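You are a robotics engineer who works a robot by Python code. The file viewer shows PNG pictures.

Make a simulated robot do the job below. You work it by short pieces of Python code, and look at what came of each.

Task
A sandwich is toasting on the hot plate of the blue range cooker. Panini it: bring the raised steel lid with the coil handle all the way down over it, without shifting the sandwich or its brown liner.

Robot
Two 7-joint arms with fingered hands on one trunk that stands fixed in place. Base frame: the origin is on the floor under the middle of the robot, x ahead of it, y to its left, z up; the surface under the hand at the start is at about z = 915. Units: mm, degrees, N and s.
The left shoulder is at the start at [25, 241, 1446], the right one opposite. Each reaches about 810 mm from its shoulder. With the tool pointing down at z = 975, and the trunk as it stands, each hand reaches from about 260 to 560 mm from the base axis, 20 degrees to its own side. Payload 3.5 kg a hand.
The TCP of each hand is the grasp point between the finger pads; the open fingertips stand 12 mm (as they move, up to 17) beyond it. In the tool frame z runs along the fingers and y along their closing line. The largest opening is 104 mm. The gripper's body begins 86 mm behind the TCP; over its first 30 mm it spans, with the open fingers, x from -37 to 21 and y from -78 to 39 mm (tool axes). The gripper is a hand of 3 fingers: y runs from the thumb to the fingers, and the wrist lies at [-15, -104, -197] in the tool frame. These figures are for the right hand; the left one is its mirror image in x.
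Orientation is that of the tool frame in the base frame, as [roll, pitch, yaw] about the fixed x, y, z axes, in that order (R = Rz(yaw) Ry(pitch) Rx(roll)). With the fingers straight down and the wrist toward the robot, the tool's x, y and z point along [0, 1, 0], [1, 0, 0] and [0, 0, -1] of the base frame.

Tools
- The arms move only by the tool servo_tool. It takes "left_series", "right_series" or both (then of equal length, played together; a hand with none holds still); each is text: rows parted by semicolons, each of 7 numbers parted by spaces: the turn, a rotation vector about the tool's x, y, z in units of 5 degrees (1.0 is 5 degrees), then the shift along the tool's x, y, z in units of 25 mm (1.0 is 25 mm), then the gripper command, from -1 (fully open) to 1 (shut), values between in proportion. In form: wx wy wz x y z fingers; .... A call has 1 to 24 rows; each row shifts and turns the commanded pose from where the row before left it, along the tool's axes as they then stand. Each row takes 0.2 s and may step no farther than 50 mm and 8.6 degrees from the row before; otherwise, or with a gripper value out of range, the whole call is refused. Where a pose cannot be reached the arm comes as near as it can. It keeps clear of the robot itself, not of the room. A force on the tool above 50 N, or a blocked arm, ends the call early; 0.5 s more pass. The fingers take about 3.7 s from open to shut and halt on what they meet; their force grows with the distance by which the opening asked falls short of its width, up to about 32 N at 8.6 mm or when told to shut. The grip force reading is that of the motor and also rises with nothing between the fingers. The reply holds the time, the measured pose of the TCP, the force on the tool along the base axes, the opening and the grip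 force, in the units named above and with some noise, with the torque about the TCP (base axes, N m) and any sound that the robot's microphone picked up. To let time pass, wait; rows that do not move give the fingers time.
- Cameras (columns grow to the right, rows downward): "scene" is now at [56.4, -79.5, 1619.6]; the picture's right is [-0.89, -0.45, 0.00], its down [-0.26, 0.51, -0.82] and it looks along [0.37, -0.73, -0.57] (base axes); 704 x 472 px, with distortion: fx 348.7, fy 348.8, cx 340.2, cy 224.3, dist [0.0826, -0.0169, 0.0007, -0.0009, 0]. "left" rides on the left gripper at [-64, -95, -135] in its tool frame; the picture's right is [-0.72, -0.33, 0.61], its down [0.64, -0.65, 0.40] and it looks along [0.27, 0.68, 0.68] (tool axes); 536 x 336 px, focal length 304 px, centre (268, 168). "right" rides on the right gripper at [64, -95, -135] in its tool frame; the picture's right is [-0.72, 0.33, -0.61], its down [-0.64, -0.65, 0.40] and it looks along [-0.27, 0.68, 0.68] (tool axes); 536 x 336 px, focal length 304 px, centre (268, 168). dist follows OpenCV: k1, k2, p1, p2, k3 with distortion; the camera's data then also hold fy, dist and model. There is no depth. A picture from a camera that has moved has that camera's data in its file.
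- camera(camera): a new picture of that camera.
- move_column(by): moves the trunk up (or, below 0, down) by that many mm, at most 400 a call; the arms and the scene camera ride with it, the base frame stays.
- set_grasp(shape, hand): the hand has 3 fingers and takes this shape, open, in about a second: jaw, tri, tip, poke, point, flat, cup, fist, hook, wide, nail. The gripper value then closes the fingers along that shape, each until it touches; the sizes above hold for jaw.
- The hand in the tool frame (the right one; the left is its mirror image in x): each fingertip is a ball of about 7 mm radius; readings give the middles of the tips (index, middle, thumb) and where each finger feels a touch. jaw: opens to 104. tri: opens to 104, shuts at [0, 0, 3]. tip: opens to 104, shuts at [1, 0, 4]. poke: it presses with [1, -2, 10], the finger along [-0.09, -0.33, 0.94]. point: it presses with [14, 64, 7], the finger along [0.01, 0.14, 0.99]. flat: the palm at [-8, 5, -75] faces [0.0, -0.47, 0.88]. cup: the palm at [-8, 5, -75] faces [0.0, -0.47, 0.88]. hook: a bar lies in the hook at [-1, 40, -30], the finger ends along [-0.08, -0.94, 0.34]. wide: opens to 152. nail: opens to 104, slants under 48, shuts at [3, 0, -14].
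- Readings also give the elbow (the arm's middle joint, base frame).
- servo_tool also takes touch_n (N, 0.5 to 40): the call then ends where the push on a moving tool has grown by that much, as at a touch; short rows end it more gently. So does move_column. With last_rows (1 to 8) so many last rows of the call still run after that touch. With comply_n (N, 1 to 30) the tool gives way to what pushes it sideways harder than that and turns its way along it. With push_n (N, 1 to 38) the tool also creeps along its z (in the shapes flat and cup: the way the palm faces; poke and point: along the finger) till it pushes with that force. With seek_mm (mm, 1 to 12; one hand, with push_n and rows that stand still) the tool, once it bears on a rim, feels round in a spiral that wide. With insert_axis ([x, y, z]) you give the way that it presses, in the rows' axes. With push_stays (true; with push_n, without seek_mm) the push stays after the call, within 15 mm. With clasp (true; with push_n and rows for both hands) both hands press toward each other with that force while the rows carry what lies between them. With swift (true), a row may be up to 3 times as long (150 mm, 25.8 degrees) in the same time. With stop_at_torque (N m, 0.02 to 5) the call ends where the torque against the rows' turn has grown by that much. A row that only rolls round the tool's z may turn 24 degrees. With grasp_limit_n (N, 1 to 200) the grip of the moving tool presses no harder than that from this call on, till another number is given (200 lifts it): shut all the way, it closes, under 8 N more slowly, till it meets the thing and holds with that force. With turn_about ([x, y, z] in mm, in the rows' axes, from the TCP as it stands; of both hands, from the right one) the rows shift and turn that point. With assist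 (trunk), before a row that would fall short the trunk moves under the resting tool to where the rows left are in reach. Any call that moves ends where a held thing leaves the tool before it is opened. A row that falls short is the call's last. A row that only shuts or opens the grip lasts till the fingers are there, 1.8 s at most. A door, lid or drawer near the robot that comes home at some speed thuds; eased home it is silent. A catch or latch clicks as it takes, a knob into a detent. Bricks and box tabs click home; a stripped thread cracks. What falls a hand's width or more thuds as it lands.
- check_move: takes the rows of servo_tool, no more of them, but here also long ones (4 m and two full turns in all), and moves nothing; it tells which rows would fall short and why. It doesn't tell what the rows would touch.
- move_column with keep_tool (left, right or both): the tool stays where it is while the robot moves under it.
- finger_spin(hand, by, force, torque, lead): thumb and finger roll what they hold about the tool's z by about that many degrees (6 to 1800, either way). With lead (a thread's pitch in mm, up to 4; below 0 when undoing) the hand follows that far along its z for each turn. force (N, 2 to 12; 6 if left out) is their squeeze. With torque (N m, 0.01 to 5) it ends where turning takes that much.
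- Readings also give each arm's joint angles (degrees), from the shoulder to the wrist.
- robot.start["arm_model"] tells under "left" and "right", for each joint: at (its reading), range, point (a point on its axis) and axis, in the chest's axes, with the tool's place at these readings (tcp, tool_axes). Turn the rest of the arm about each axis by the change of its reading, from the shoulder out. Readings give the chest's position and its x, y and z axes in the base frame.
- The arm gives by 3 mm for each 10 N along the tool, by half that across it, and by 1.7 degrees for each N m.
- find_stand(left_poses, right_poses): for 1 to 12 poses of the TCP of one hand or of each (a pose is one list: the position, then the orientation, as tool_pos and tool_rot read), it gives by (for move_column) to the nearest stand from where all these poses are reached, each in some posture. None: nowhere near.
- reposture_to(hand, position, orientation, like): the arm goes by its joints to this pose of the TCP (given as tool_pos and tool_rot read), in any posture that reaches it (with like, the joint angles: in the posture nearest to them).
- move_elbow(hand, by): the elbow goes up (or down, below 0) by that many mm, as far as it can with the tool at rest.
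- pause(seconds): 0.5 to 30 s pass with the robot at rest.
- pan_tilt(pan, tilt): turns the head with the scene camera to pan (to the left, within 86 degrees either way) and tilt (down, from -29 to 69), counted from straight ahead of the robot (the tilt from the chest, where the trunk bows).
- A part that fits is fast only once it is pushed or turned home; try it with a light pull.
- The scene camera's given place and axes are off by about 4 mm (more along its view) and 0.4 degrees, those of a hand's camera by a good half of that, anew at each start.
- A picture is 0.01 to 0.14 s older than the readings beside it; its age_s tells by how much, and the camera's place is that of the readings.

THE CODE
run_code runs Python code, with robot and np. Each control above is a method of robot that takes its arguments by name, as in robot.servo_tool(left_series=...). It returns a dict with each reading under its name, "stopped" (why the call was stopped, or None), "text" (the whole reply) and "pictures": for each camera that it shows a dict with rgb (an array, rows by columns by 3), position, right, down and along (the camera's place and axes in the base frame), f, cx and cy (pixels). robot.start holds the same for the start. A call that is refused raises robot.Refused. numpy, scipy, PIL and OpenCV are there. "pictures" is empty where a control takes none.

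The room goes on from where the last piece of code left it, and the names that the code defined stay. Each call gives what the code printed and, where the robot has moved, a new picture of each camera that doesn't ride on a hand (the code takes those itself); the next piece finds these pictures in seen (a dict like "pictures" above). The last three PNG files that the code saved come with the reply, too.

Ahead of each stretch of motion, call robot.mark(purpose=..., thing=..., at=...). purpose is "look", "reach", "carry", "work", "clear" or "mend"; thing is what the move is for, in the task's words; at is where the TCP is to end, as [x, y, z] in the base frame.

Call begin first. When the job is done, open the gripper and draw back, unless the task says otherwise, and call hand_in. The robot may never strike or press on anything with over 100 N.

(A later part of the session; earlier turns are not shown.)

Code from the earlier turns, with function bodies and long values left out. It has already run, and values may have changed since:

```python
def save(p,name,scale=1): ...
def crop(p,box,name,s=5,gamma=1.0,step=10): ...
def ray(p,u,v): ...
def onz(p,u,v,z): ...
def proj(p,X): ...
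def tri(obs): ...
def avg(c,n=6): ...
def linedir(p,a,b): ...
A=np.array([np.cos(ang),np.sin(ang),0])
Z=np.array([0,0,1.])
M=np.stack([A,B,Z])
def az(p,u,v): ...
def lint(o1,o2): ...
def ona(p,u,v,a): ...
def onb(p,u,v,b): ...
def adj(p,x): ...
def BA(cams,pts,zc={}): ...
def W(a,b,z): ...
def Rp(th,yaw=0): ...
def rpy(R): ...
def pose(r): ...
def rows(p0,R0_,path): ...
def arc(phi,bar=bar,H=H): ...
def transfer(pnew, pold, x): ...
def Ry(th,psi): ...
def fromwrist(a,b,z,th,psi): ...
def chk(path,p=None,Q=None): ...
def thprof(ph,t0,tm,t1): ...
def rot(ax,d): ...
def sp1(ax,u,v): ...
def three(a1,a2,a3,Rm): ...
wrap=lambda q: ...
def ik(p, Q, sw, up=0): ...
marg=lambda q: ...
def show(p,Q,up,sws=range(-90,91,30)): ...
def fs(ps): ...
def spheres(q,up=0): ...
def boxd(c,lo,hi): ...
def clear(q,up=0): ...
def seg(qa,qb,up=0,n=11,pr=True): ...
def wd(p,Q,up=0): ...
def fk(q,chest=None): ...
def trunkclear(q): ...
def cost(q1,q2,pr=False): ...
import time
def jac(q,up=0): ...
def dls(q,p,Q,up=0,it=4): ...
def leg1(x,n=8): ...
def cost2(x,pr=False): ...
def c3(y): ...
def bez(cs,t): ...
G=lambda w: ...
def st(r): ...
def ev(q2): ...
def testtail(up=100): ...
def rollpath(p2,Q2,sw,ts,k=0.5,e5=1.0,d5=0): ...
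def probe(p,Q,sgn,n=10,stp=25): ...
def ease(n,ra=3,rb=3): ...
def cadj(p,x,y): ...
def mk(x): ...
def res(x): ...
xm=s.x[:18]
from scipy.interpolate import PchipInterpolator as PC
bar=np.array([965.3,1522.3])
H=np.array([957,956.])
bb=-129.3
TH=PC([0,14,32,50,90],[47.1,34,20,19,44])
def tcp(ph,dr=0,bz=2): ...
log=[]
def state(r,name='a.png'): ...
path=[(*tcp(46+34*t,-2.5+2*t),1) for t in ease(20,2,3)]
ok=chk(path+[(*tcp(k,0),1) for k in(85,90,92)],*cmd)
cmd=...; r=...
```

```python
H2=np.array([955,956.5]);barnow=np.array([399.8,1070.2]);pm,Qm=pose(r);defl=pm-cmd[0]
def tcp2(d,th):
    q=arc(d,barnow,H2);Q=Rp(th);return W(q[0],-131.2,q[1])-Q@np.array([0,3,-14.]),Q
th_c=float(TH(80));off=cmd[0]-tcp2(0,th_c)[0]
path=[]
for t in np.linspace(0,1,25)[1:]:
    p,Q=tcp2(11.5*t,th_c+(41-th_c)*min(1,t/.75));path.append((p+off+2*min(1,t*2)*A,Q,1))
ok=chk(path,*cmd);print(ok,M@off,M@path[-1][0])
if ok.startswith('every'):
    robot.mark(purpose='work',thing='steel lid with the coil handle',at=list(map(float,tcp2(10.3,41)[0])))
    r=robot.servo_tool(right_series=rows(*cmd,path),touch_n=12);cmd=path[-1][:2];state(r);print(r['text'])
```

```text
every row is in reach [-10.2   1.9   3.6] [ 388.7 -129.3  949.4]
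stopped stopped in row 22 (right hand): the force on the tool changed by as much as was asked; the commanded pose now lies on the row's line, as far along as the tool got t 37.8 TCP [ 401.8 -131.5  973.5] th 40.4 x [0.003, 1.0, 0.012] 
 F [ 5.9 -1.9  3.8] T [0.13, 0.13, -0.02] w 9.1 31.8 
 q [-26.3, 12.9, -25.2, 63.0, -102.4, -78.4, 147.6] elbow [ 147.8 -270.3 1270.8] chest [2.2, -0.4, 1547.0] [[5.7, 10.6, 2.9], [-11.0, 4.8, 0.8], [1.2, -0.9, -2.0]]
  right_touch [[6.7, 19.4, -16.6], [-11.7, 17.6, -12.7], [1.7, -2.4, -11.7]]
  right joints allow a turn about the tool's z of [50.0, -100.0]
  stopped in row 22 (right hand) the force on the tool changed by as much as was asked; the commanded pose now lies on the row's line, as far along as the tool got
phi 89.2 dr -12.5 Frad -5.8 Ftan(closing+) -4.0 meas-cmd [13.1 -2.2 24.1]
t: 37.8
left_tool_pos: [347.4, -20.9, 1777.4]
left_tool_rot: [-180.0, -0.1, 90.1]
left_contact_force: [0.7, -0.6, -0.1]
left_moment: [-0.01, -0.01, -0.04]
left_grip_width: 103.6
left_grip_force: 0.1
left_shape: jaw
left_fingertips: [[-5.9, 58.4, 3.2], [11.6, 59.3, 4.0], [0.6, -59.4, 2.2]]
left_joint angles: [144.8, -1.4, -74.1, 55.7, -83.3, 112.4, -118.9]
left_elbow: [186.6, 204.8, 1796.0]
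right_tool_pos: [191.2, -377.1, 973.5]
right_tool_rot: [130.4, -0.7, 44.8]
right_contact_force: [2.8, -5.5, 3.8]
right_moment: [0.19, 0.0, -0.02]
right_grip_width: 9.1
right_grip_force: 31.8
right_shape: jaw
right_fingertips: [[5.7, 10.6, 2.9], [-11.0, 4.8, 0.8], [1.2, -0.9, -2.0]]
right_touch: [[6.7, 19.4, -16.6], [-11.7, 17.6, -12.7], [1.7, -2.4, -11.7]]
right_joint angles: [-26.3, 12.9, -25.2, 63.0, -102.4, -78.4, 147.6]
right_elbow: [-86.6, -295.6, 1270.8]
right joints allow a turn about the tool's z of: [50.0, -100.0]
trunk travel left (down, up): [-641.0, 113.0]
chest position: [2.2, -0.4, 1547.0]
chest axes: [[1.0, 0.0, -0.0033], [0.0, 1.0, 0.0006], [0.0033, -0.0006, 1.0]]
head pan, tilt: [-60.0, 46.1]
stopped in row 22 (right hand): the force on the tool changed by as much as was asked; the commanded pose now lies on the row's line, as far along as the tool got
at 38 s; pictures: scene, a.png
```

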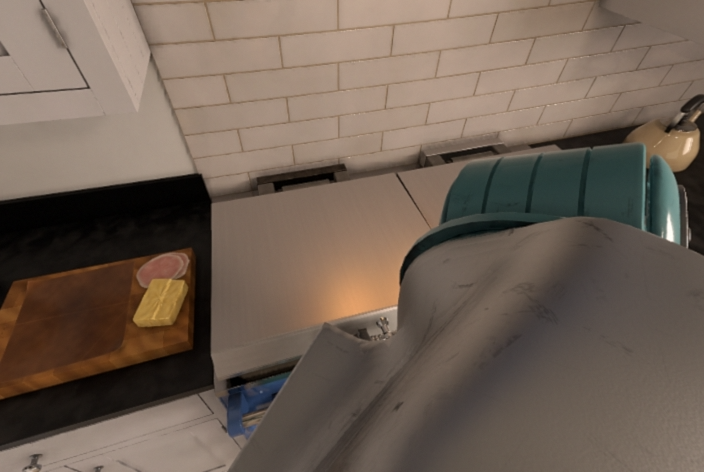

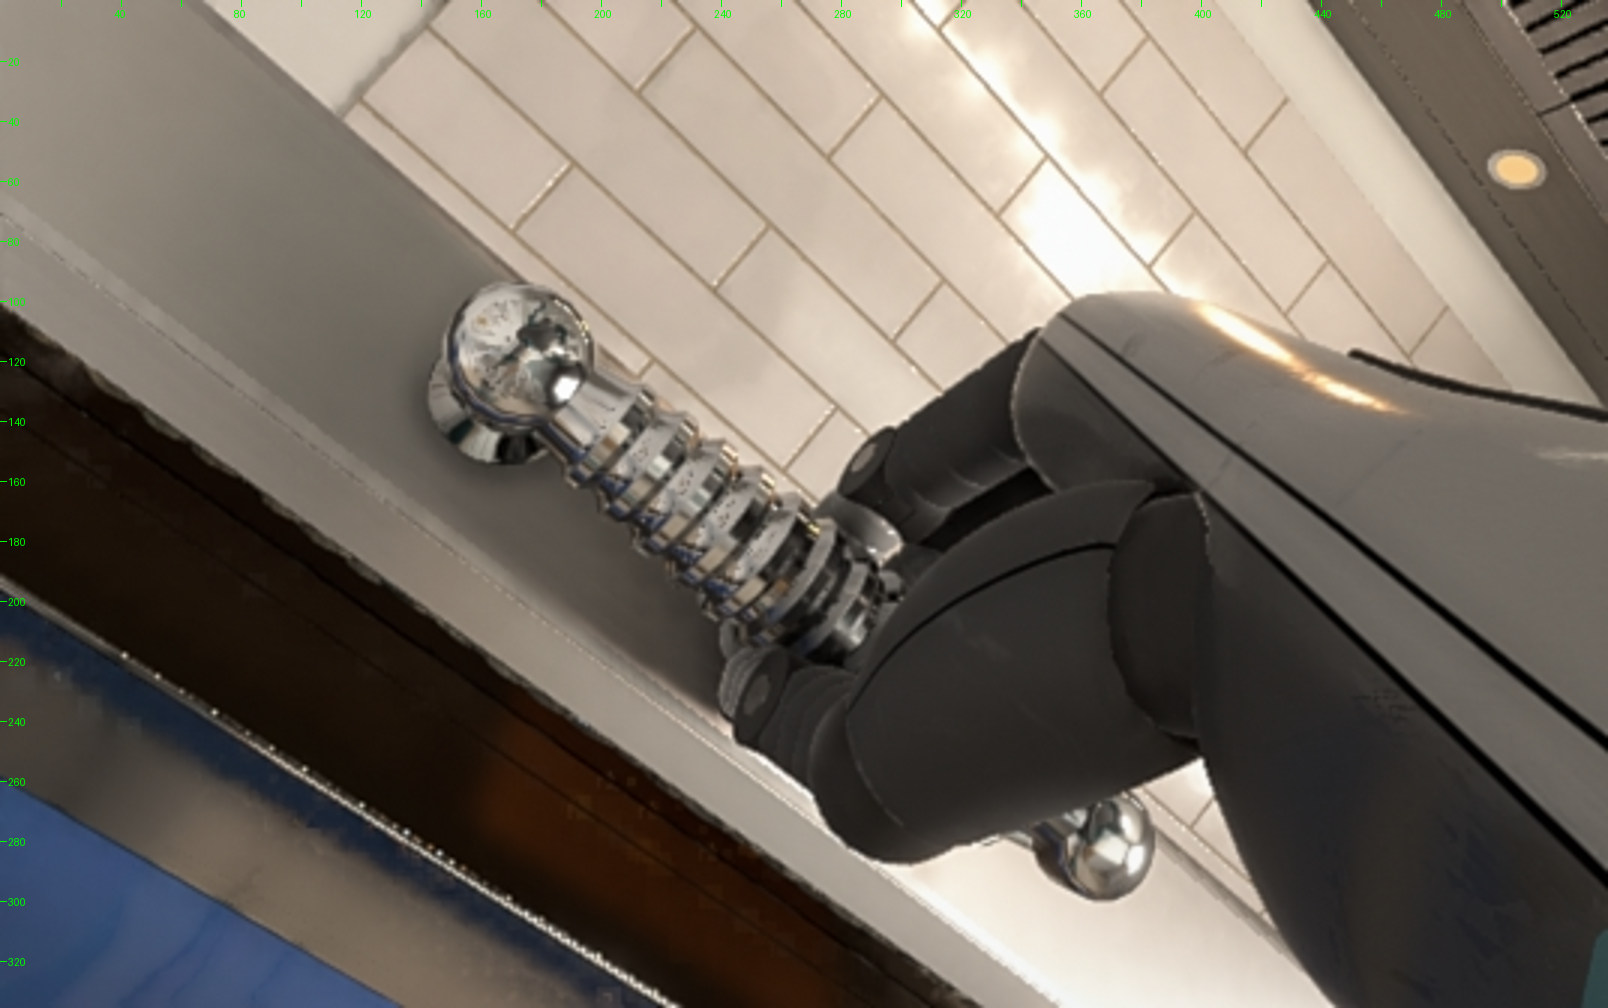

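```python
I=log[-1][1];c7=cadj(I,xm[6:12],np.zeros(6));print(M@c7['position'])
print('post',onb(c7,173,118,-60),onb(c7,366,281,-201))
for a in (418,422): print('top edge',ona(c7,113,38,a),'chamfer',ona(c7,100,145,a),'low edge',ona(c7,100,172,a),ona(c7,300,316,a))
print('front edge',M@onz(c7,100,257,915))
S4=avg('scene');s4=cadj(S4,xm[:6],np.zeros(6));crop(S4,(190,150,450,420),'a.png',5,.7)
crop(I,(0,80,380,336),'b.png',4,.45,20)
crop(log[-2][1],(0,130,380,336),'c.png',4,.45,20)
```

```text
[241.2 -68.  994.4]
post [389.6 -60.  995.1] [ 390.4 -201.   994.3]
top edge [ 418.   -11.2 1006.9] chamfer [418.  -40.1 960. ] low edge [418.  -48.9 948.8] [ 418.  -200.8  948.5]
top edge [ 422.   -10.  1007.2] chamfer [422.  -39.5 959.2] low edge [422.  -48.5 947.7] [ 422.  -203.8  947.4]
front edge [411.4 -77.2 915. ]
at 38 s; pictures: a.png, b.png, c.png
```

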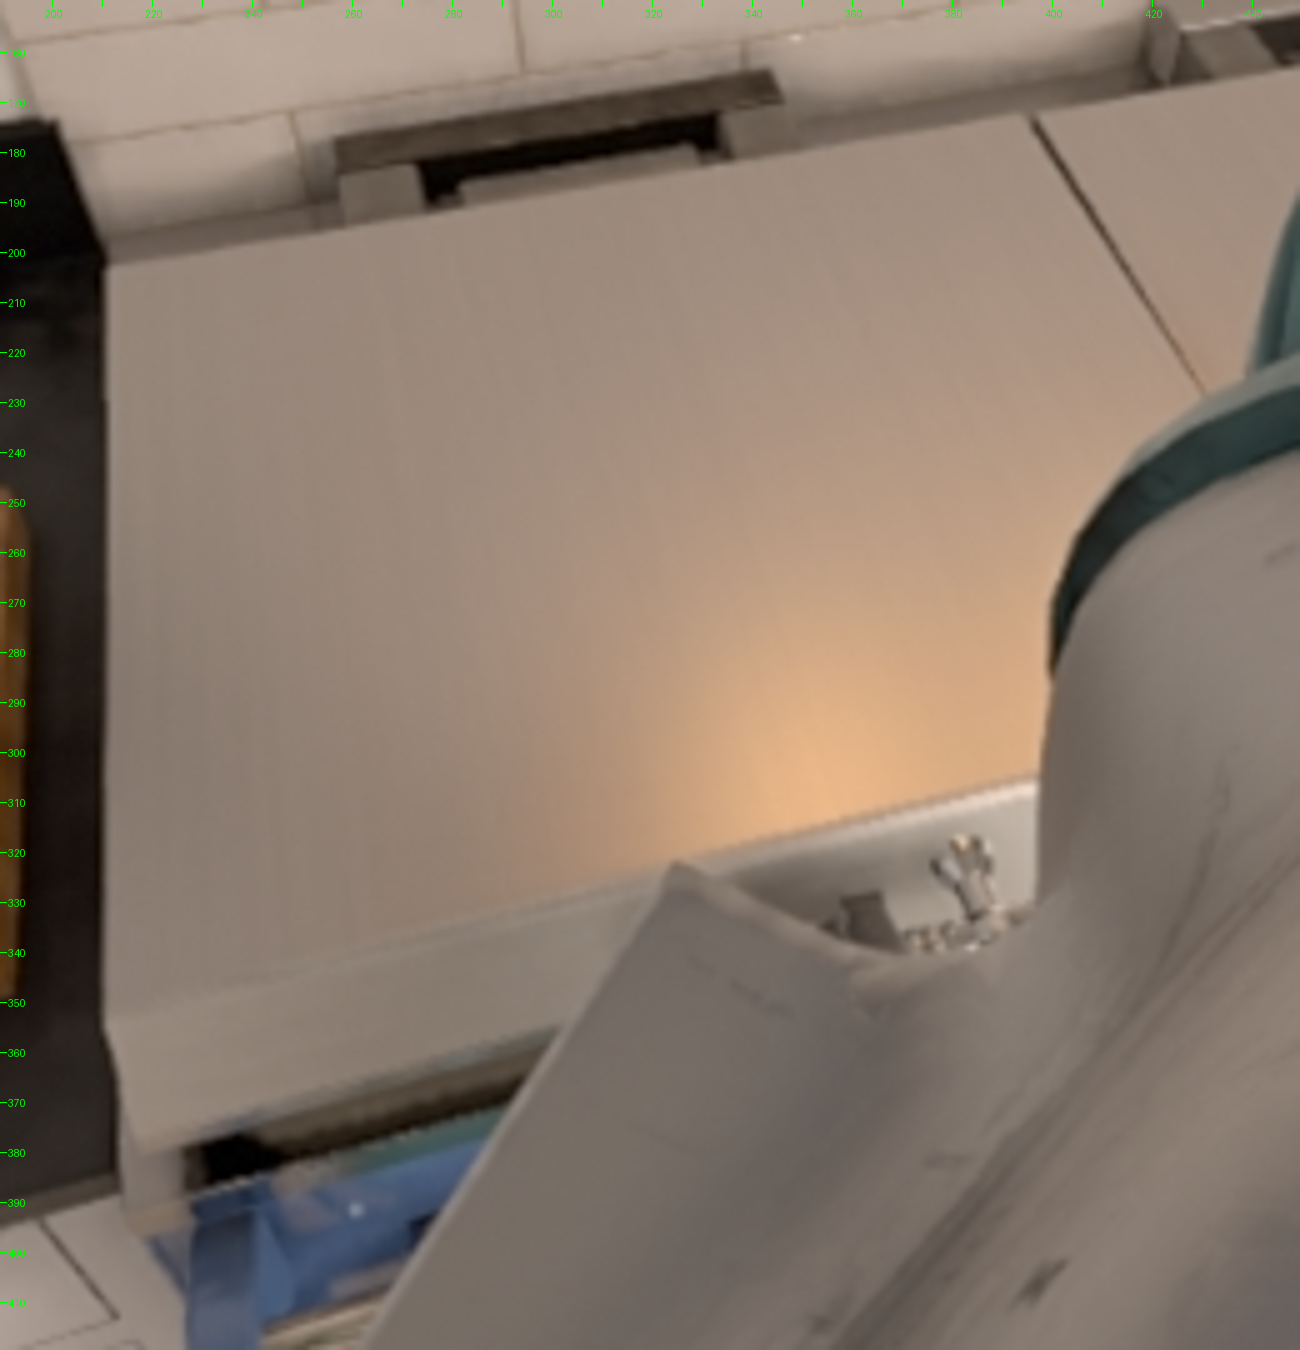

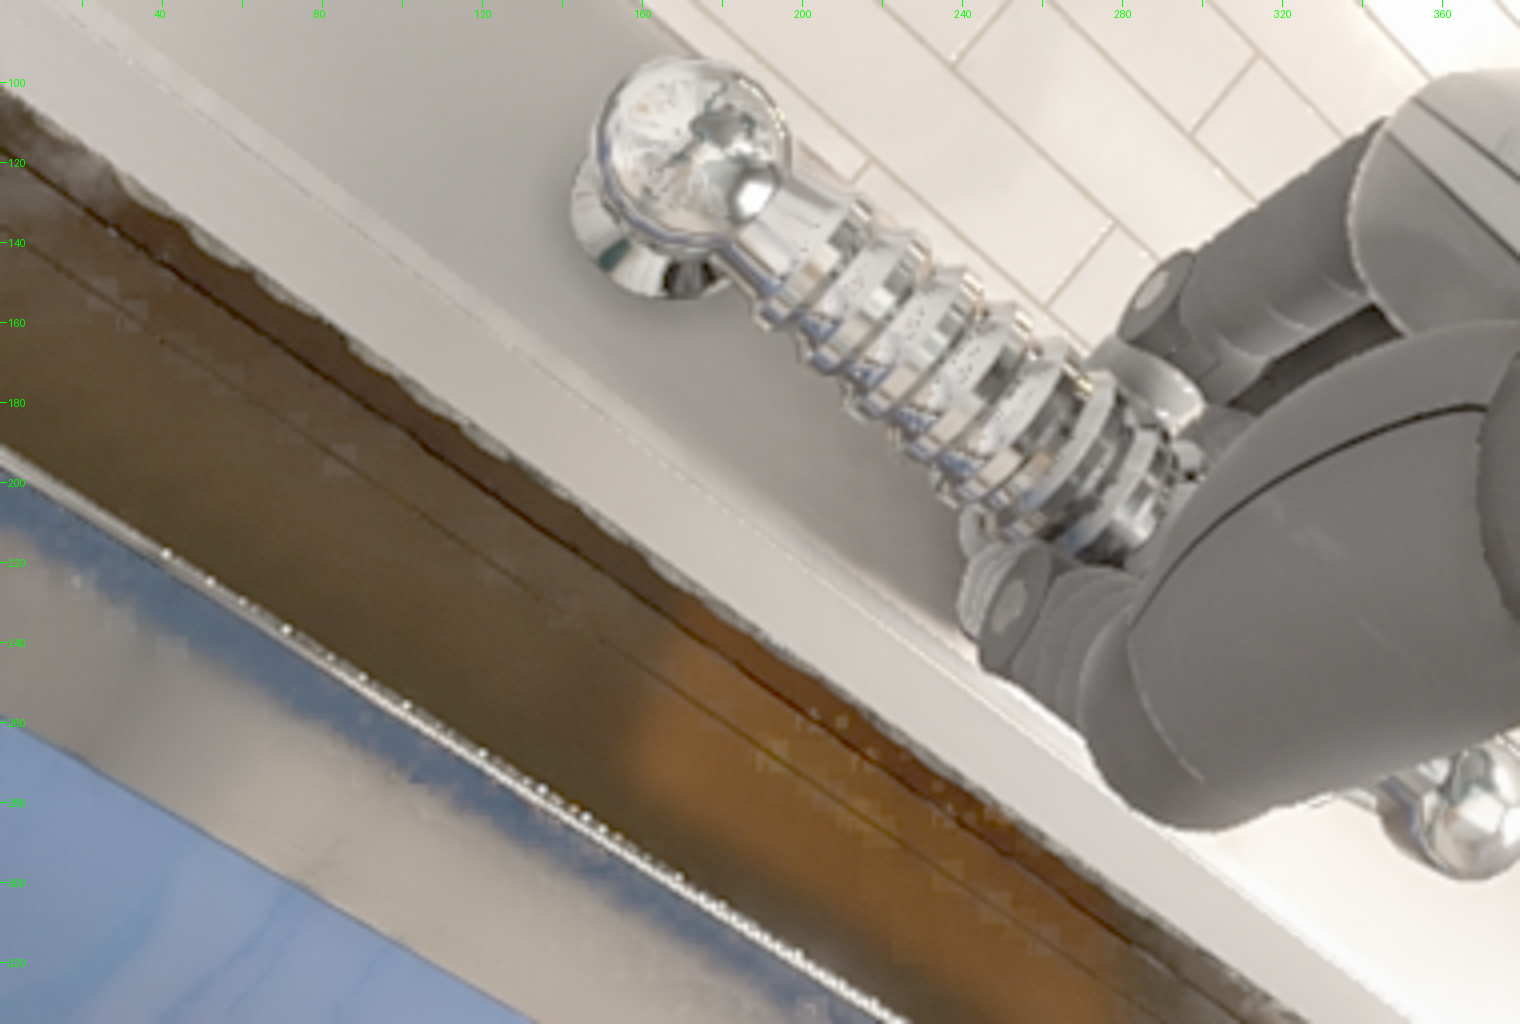

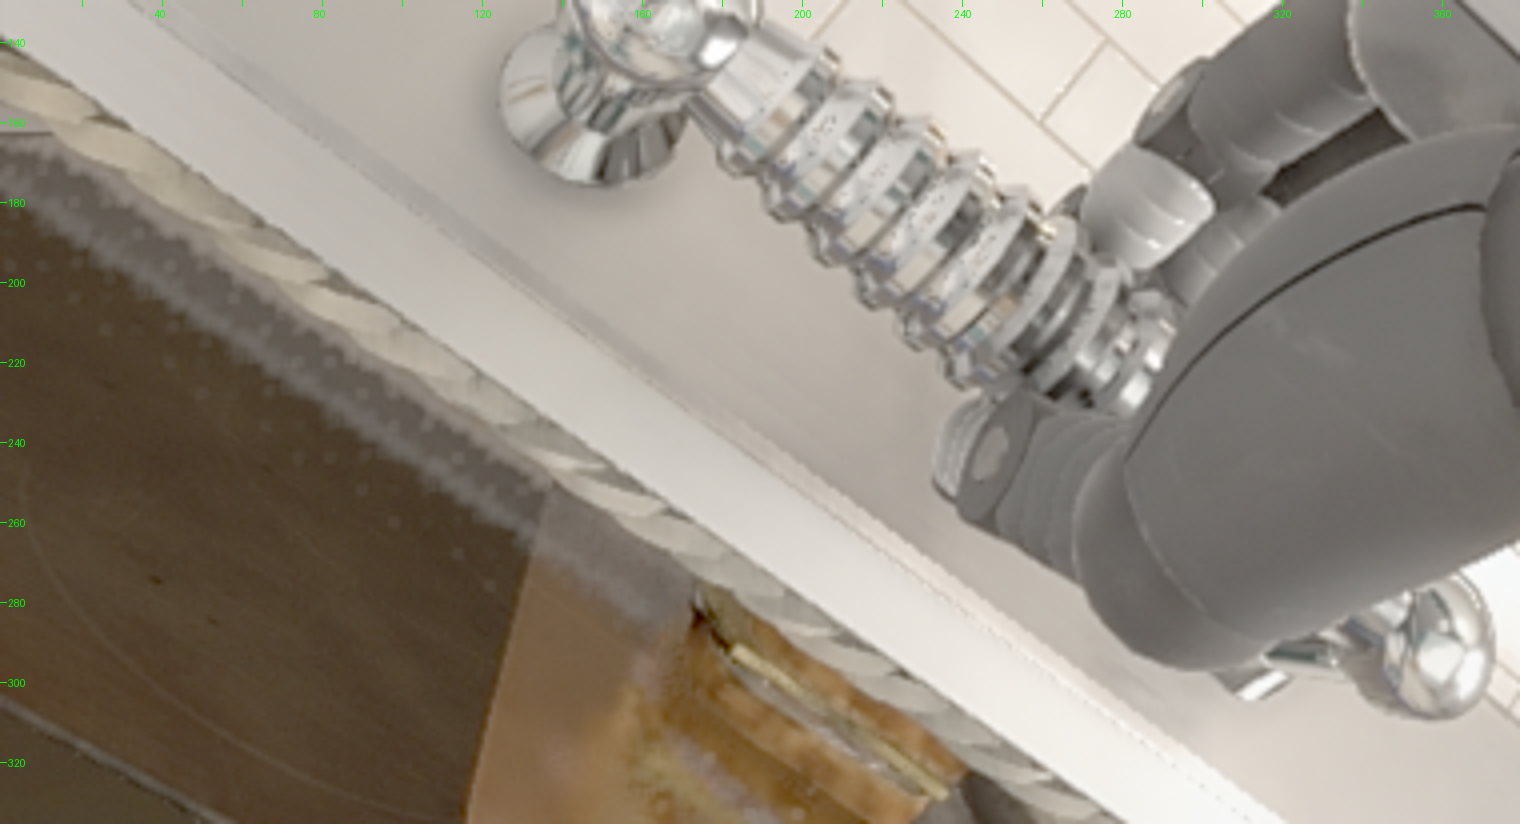

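```python
pm,Qm=pose(r)
path=[(pm-Z*1.9*i,Qm,1) for i in range(1,18)]
ok=chk(path,pm,Qm);print(ok)
if ok.startswith('every'):
    robot.mark(purpose='work',thing='steel lid with the coil handle',at=list(map(float,pm-25*Z)))
    r=robot.servo_tool(right_series=rows(pm,Qm,path),touch_n=13);cmd=path[-1][:2];state(r)
```

```text
every row is in reach
stopped None t 41.7 TCP [ 403.1 -131.1  946.1] th 40.1 x [0.007, 1.0, 0.017] 
 F [10.3 -2.6 14.5] T [0.21, 0.36, 0.0] w 9.4 32.2 
 q [-19.4, 9.9, -26.7, 47.6, -103.6, -80.3, 155.8] elbow [ 157.8 -235.3 1256.4] chest [1.7, -0.3, 1547.0] [[5.5, 10.9, 2.1], [-9.6, 4.1, 0.3], [2.6, 3.1, -5.0]]
  right_touch [[7.6, 21.3, -19.7], [-9.6, 19.0, -16.4], [2.1, 2.5, -9.8]]
  right joints allow a turn about the tool's z of [30.0, -110.0]
phi 92.0 dr -13.8 Frad -10.5 Ftan(closing+) -14.3 meas-cmd [1.2 0.4 4.9]
at 42 s; pictures: scene, a.png
```

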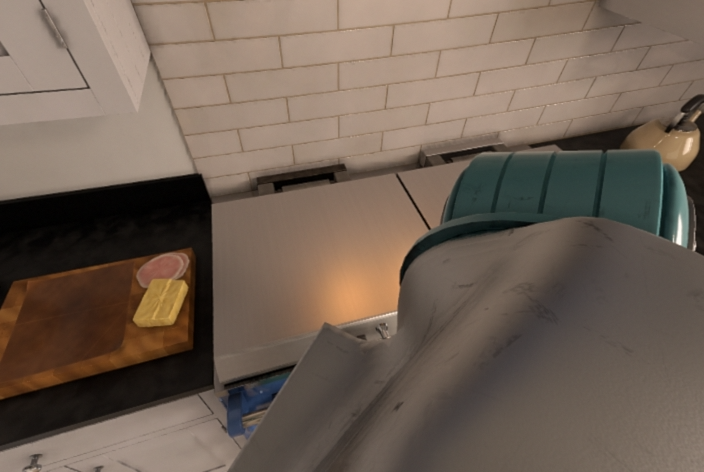

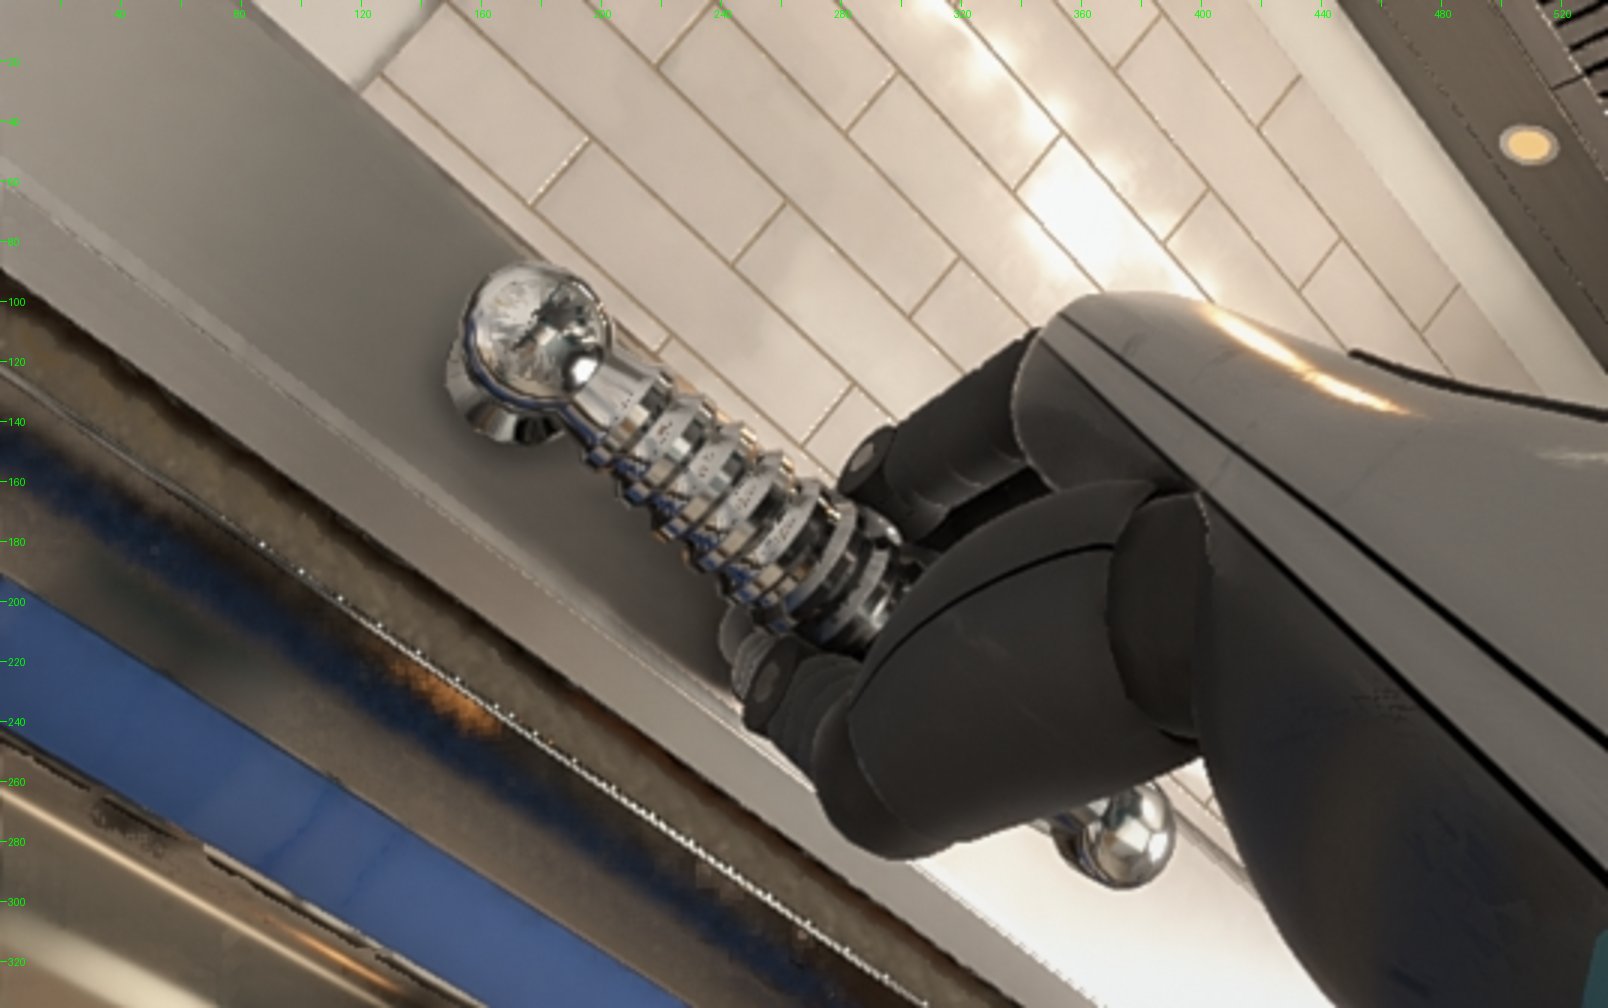

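```python
I=avg('right');c8=cadj(I,xm[6:12],np.zeros(6));print(M@c8['position'])
print('post',onb(c8,179,110,-60),onb(c8,375,277,-201))
for a in (418,422): print('top edge',ona(c8,120,30,a),'low edge',ona(c8,0,90,a),ona(c8,300,304,a))
print('front edge',ona(c8,100,190,411))
S5=avg('scene');s5=cadj(S5,xm[:6],np.zeros(6));crop(S5,(190,150,450,420),'a.png',5,.7)
crop(I,(0,80,380,336),'b.png',4,.45,20)
crop(S5,(380,160,450,235),'c.png',12,.7)
```

```text
[244.  -66.4 964.5]
post [366.  -60.  969.3] [ 390.2 -201.   969.4]
top edge [418.  -11.1 983. ] low edge [418.    8.5 924.5] [ 418.  -192.1  925.4]
top edge [422.   -9.9 983.4] low edge [422.   10.2 923.5] [ 422.  -195.   924.5]
front edge [411.  -54.3 914.9]
at 42 s; pictures: a.png, b.png, c.png
```

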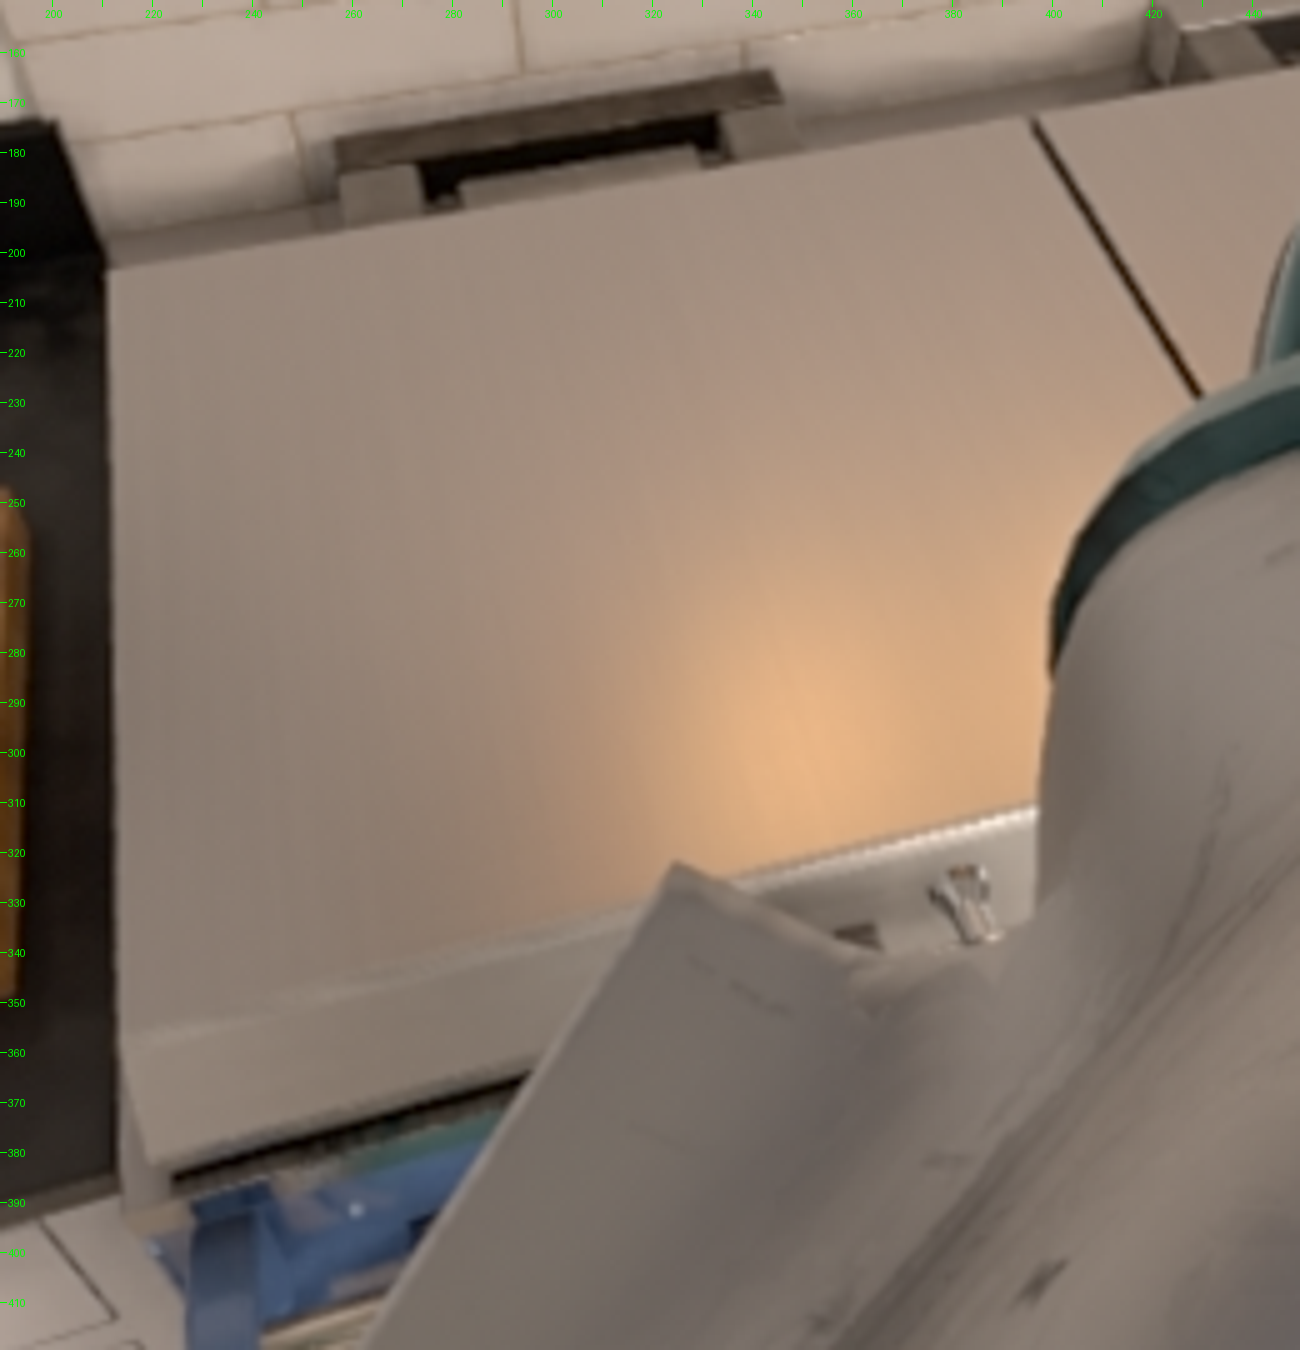

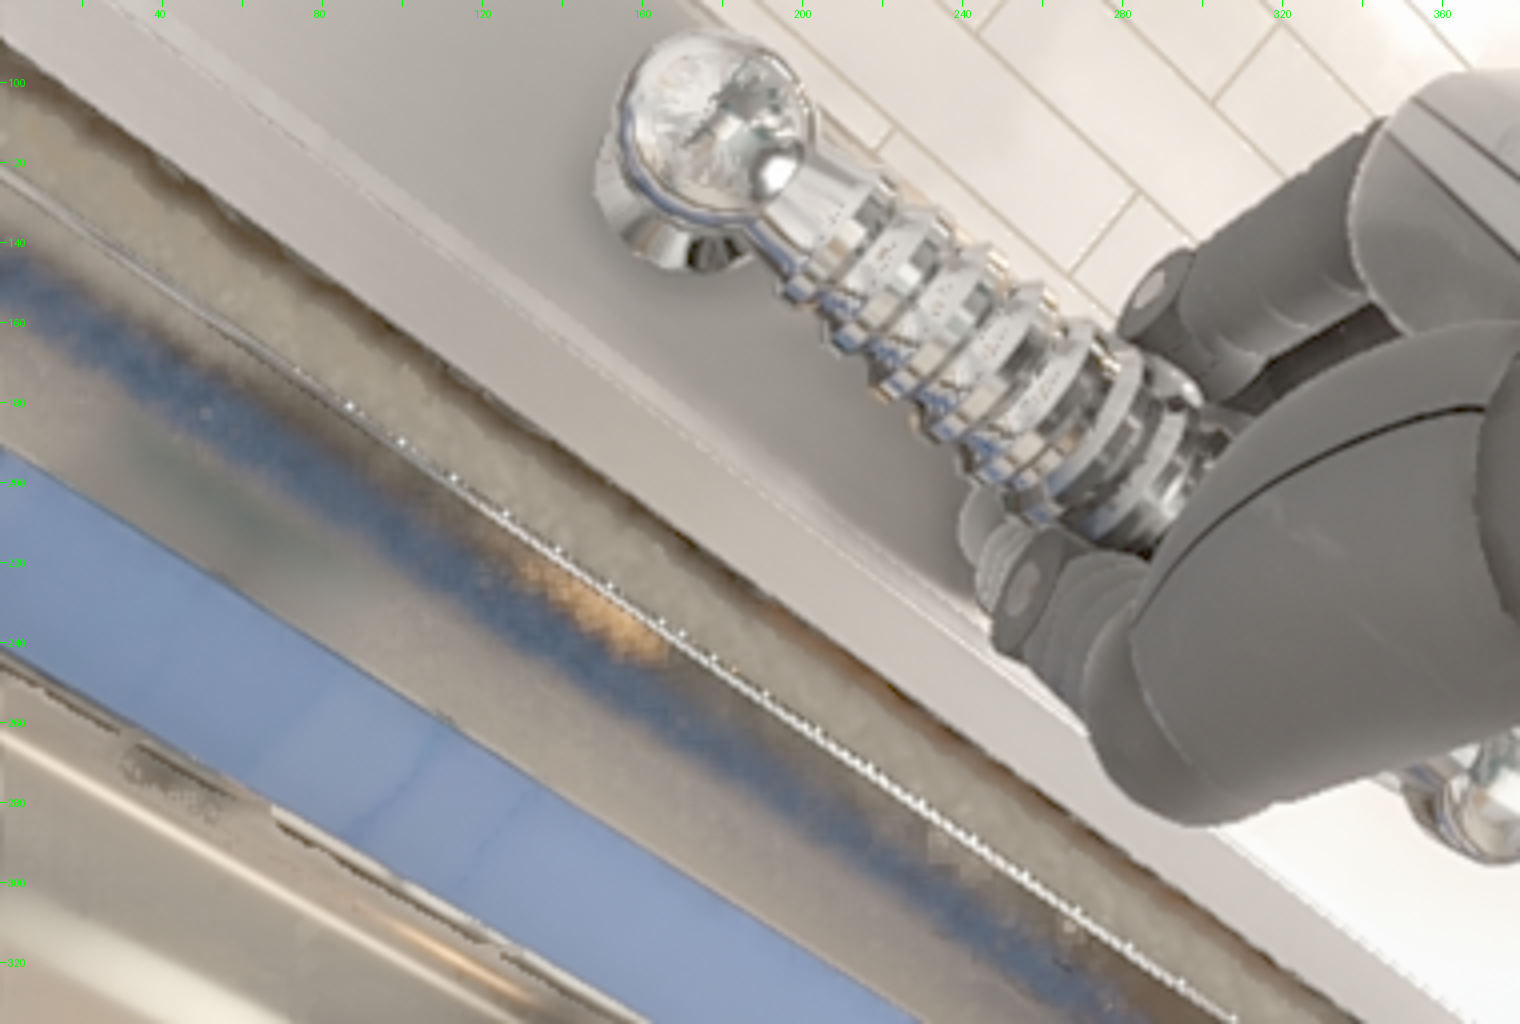

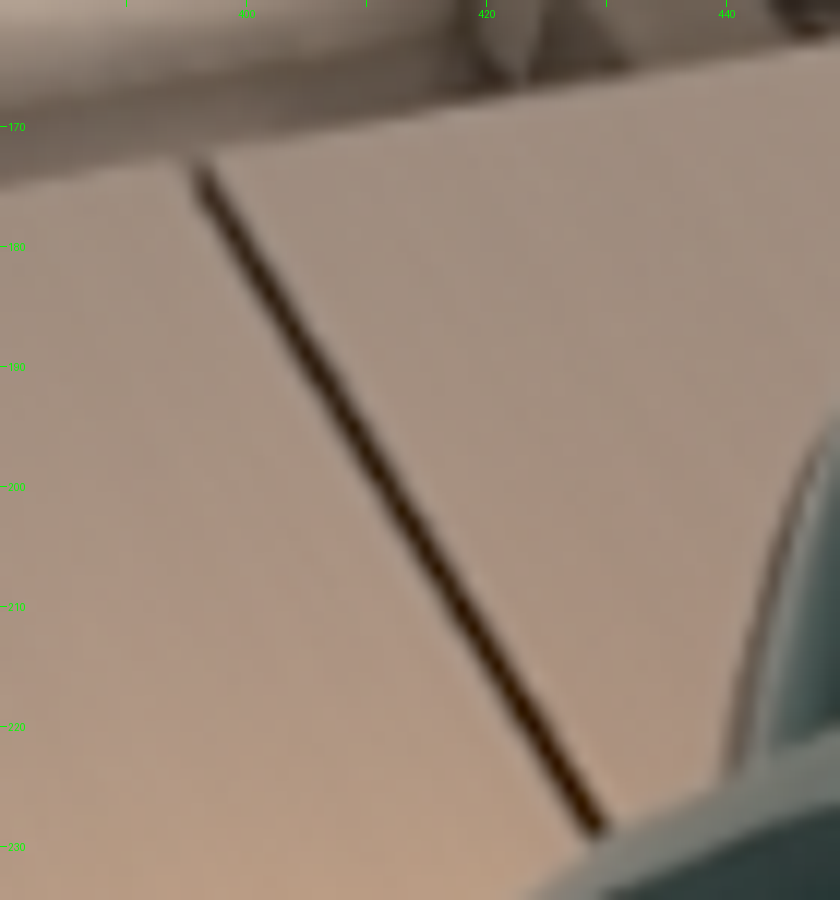

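```python
way=[(400,945,12),(398,947,18),(396,950,23),(394.3,953,28),(392.5,957,33),(391,962,38),(388.5,967,43),(384,973,47),(377,980,51),(368,989,56),(359,1000,61),(352,1014,67),(348,1030,72),(345,1046,78),(343,1062,83),(342,1076,89),(341,1087,94),(340,1095,100),(340,1100,104)]
bc=(M@cmd[0])[1]
path=[(W(a,bc-max(0,z-1000)*.35,z),cmd[1],G(w)) for a,z,w in way]
ok=chk(path,*cmd);print(ok,M@cmd[0])
if ok.startswith('every'):
    robot.mark(purpose='clear',thing='coil handle of the steel lid',at=list(map(float,path[-1][0])))
    r=robot.servo_tool(right_series=rows(*cmd,path));cmd=path[-1][:2];st(r)
    I=avg('right');crop(I,(0,0,536,336),'a.png',3,.8,20)
    S6=avg('scene');crop(S6,(190,150,450,420),'b.png',5,.7)
    print(S6['position'],S5['position'])
```

```text
every row is in reach [ 401.8 -131.5  941.2]
stopped None t 45.9 TCP [ 336.2 -165.  1101. ] th 40.6 x [0.007, 1.0, 0.007] 
 F [-0.3 -0.6 -0.5] T [-0.01, 0.01, 0.02] w 101.1 0.1 
 q [-52.0, 21.4, -26.2, 103.9, -101.8, -83.7, 130.5] elbow [ 107.4 -373.7 1350.1] chest [1.5, 0.2, 1546.7] [[6.2, 57.1, 2.9], [-12.0, 58.7, 4.0], [0.6, -60.3, 1.4]]
  right joints allow a turn about the tool's z of [90.0, -230.0]
[  51.9  -70.5 1703.5] [  52.1  -71.  1703.7]
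at 46 s; pictures: scene, a.png, b.png
```

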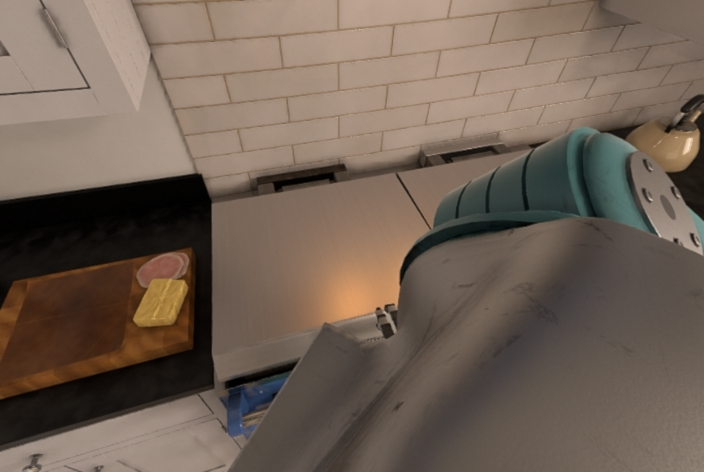

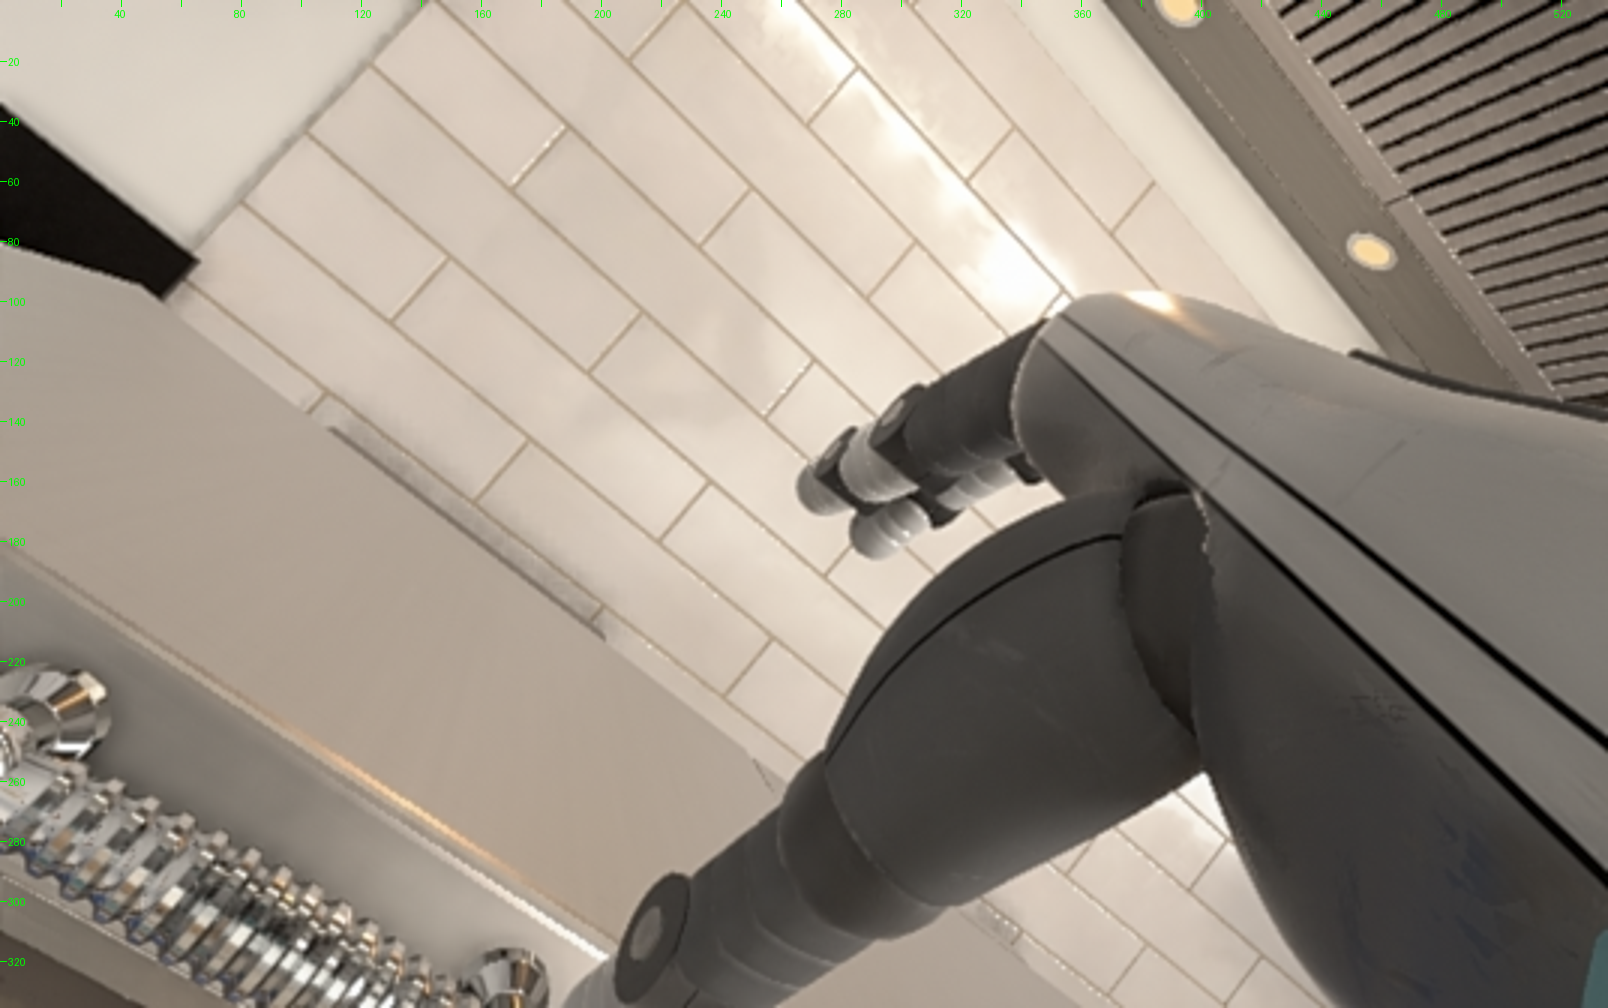

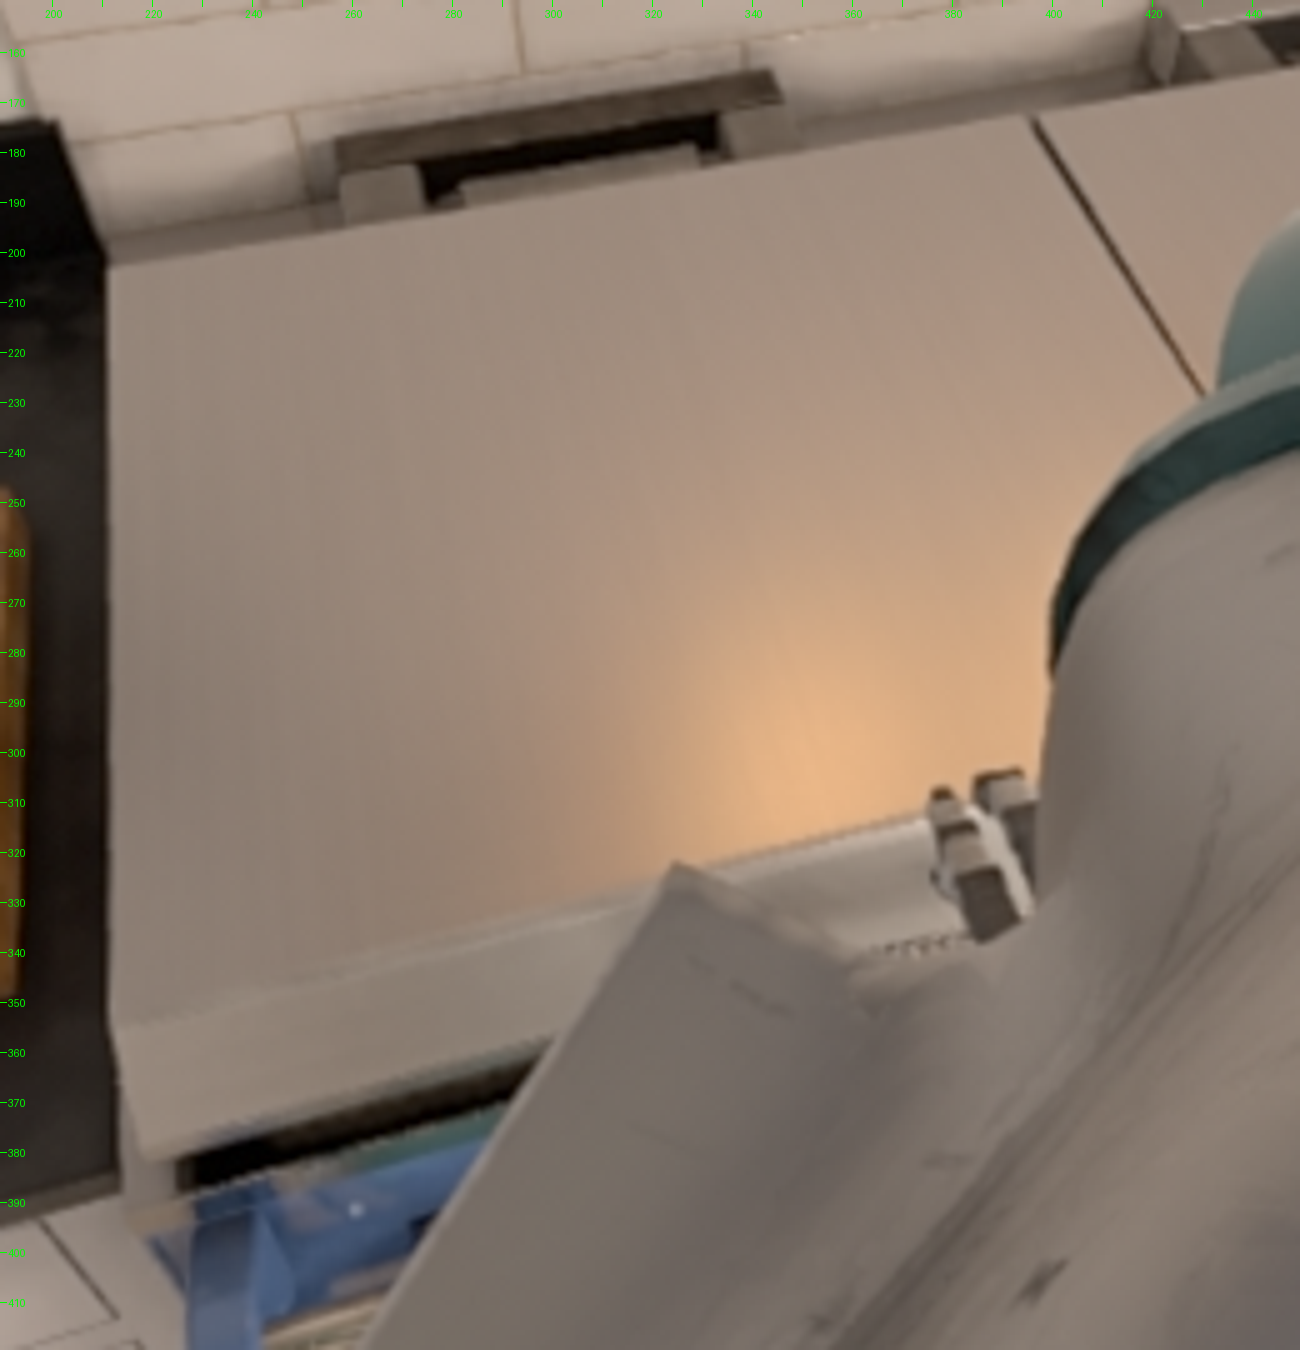

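```python
c9=cadj(I,xm[6:12],np.zeros(6));s6=cadj(S6,xm[:6],np.zeros(6))
print('bar',ona(c9,70,303,390),'post base',ona(c9,19,236,418),'top edge',ona(c9,120,258,420))
def prof(Sx,u=260): return np.asarray(Sx['rgb'])[366:386,u-1:u+2].mean((1,2)).round().astype(int).tolist()
for k in (S4,S5,S6): print(prof(k))
time.sleep(2.5);S7=avg('scene');print(prof(S7))
```

```text
bar [ 390.  -118.1  984.5] post base [418.  -63.8 988.9] top edge [ 420.  -126.7 1012.7]
[81, 68, 62, 53, 44, 46, 46, 41, 30, 18, 13, 10, 7, 20, 36, 45, 48, 47, 49, 57]
[88, 88, 89, 88, 81, 73, 62, 49, 21, 2, 4, 12, 18, 30, 44, 45, 48, 47, 48, 52]
[96, 91, 81, 71, 65, 41, 24, 15, 10, 6, 2, 1, 5, 23, 43, 48, 48, 47, 51, 60]
[96, 91, 81, 72, 65, 41, 24, 15, 10, 6, 3, 1, 5, 23, 43, 48, 48, 47, 51, 61]
at 46 s; pictures: none, as the robot has not moved
```

```python
pm,Qm=pose(r);Qp=Rp(40.5)
path=[(W(*bez([M@pm,[352,-135,1050],[368.7,-128,994]],t)),Qp,G(max(46,101-7*(i+1)))) for i,t in enumerate(ease(11,2,3))]
ok=chk(path+[(W(368.7,-128,958),Qp,G(46))],pm,Qm);print(ok)
if ok.startswith('every'):
    robot.mark(purpose='mend',thing='coil handle of the steel lid',at=list(map(float,W(368.7,-128,966))))
    r=robot.servo_tool(right_series=rows(pm,Qm,path));st(r)
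    I=avg('right');crop(I,(0,0,536,336),'a.png',3,.8,20)
    c10=cadj(I,xm[6:12],np.zeros(6));print(proj(c10,[W(390,-60,985),W(390,-201,985)]))
```

```text
every row is in reach
stopped None t 48.6 TCP [ 369.3 -128.1  993.6] th 40.3 x [-0.002, 1.0, 0.0] 
 F [ 0.8 -0.1  0.2] T [0.0, 0.03, 0.0] w 44.9 0.0 
 q [-31.0, 13.3, -28.2, 70.5, -101.9, -82.0, 142.8] elbow [ 130.9 -288.7 1281.1] chest [1.0, -1.6, 1547.4] [[6.8, 29.8, 3.5], [-10.4, 29.7, 4.2], [0.2, -29.6, 3.6]]
  right joints allow a turn about the tool's z of [60.0, -310.0]
[[145.5 160.1]
 [316.  293.9]]
at 49 s; pictures: scene, a.png
```

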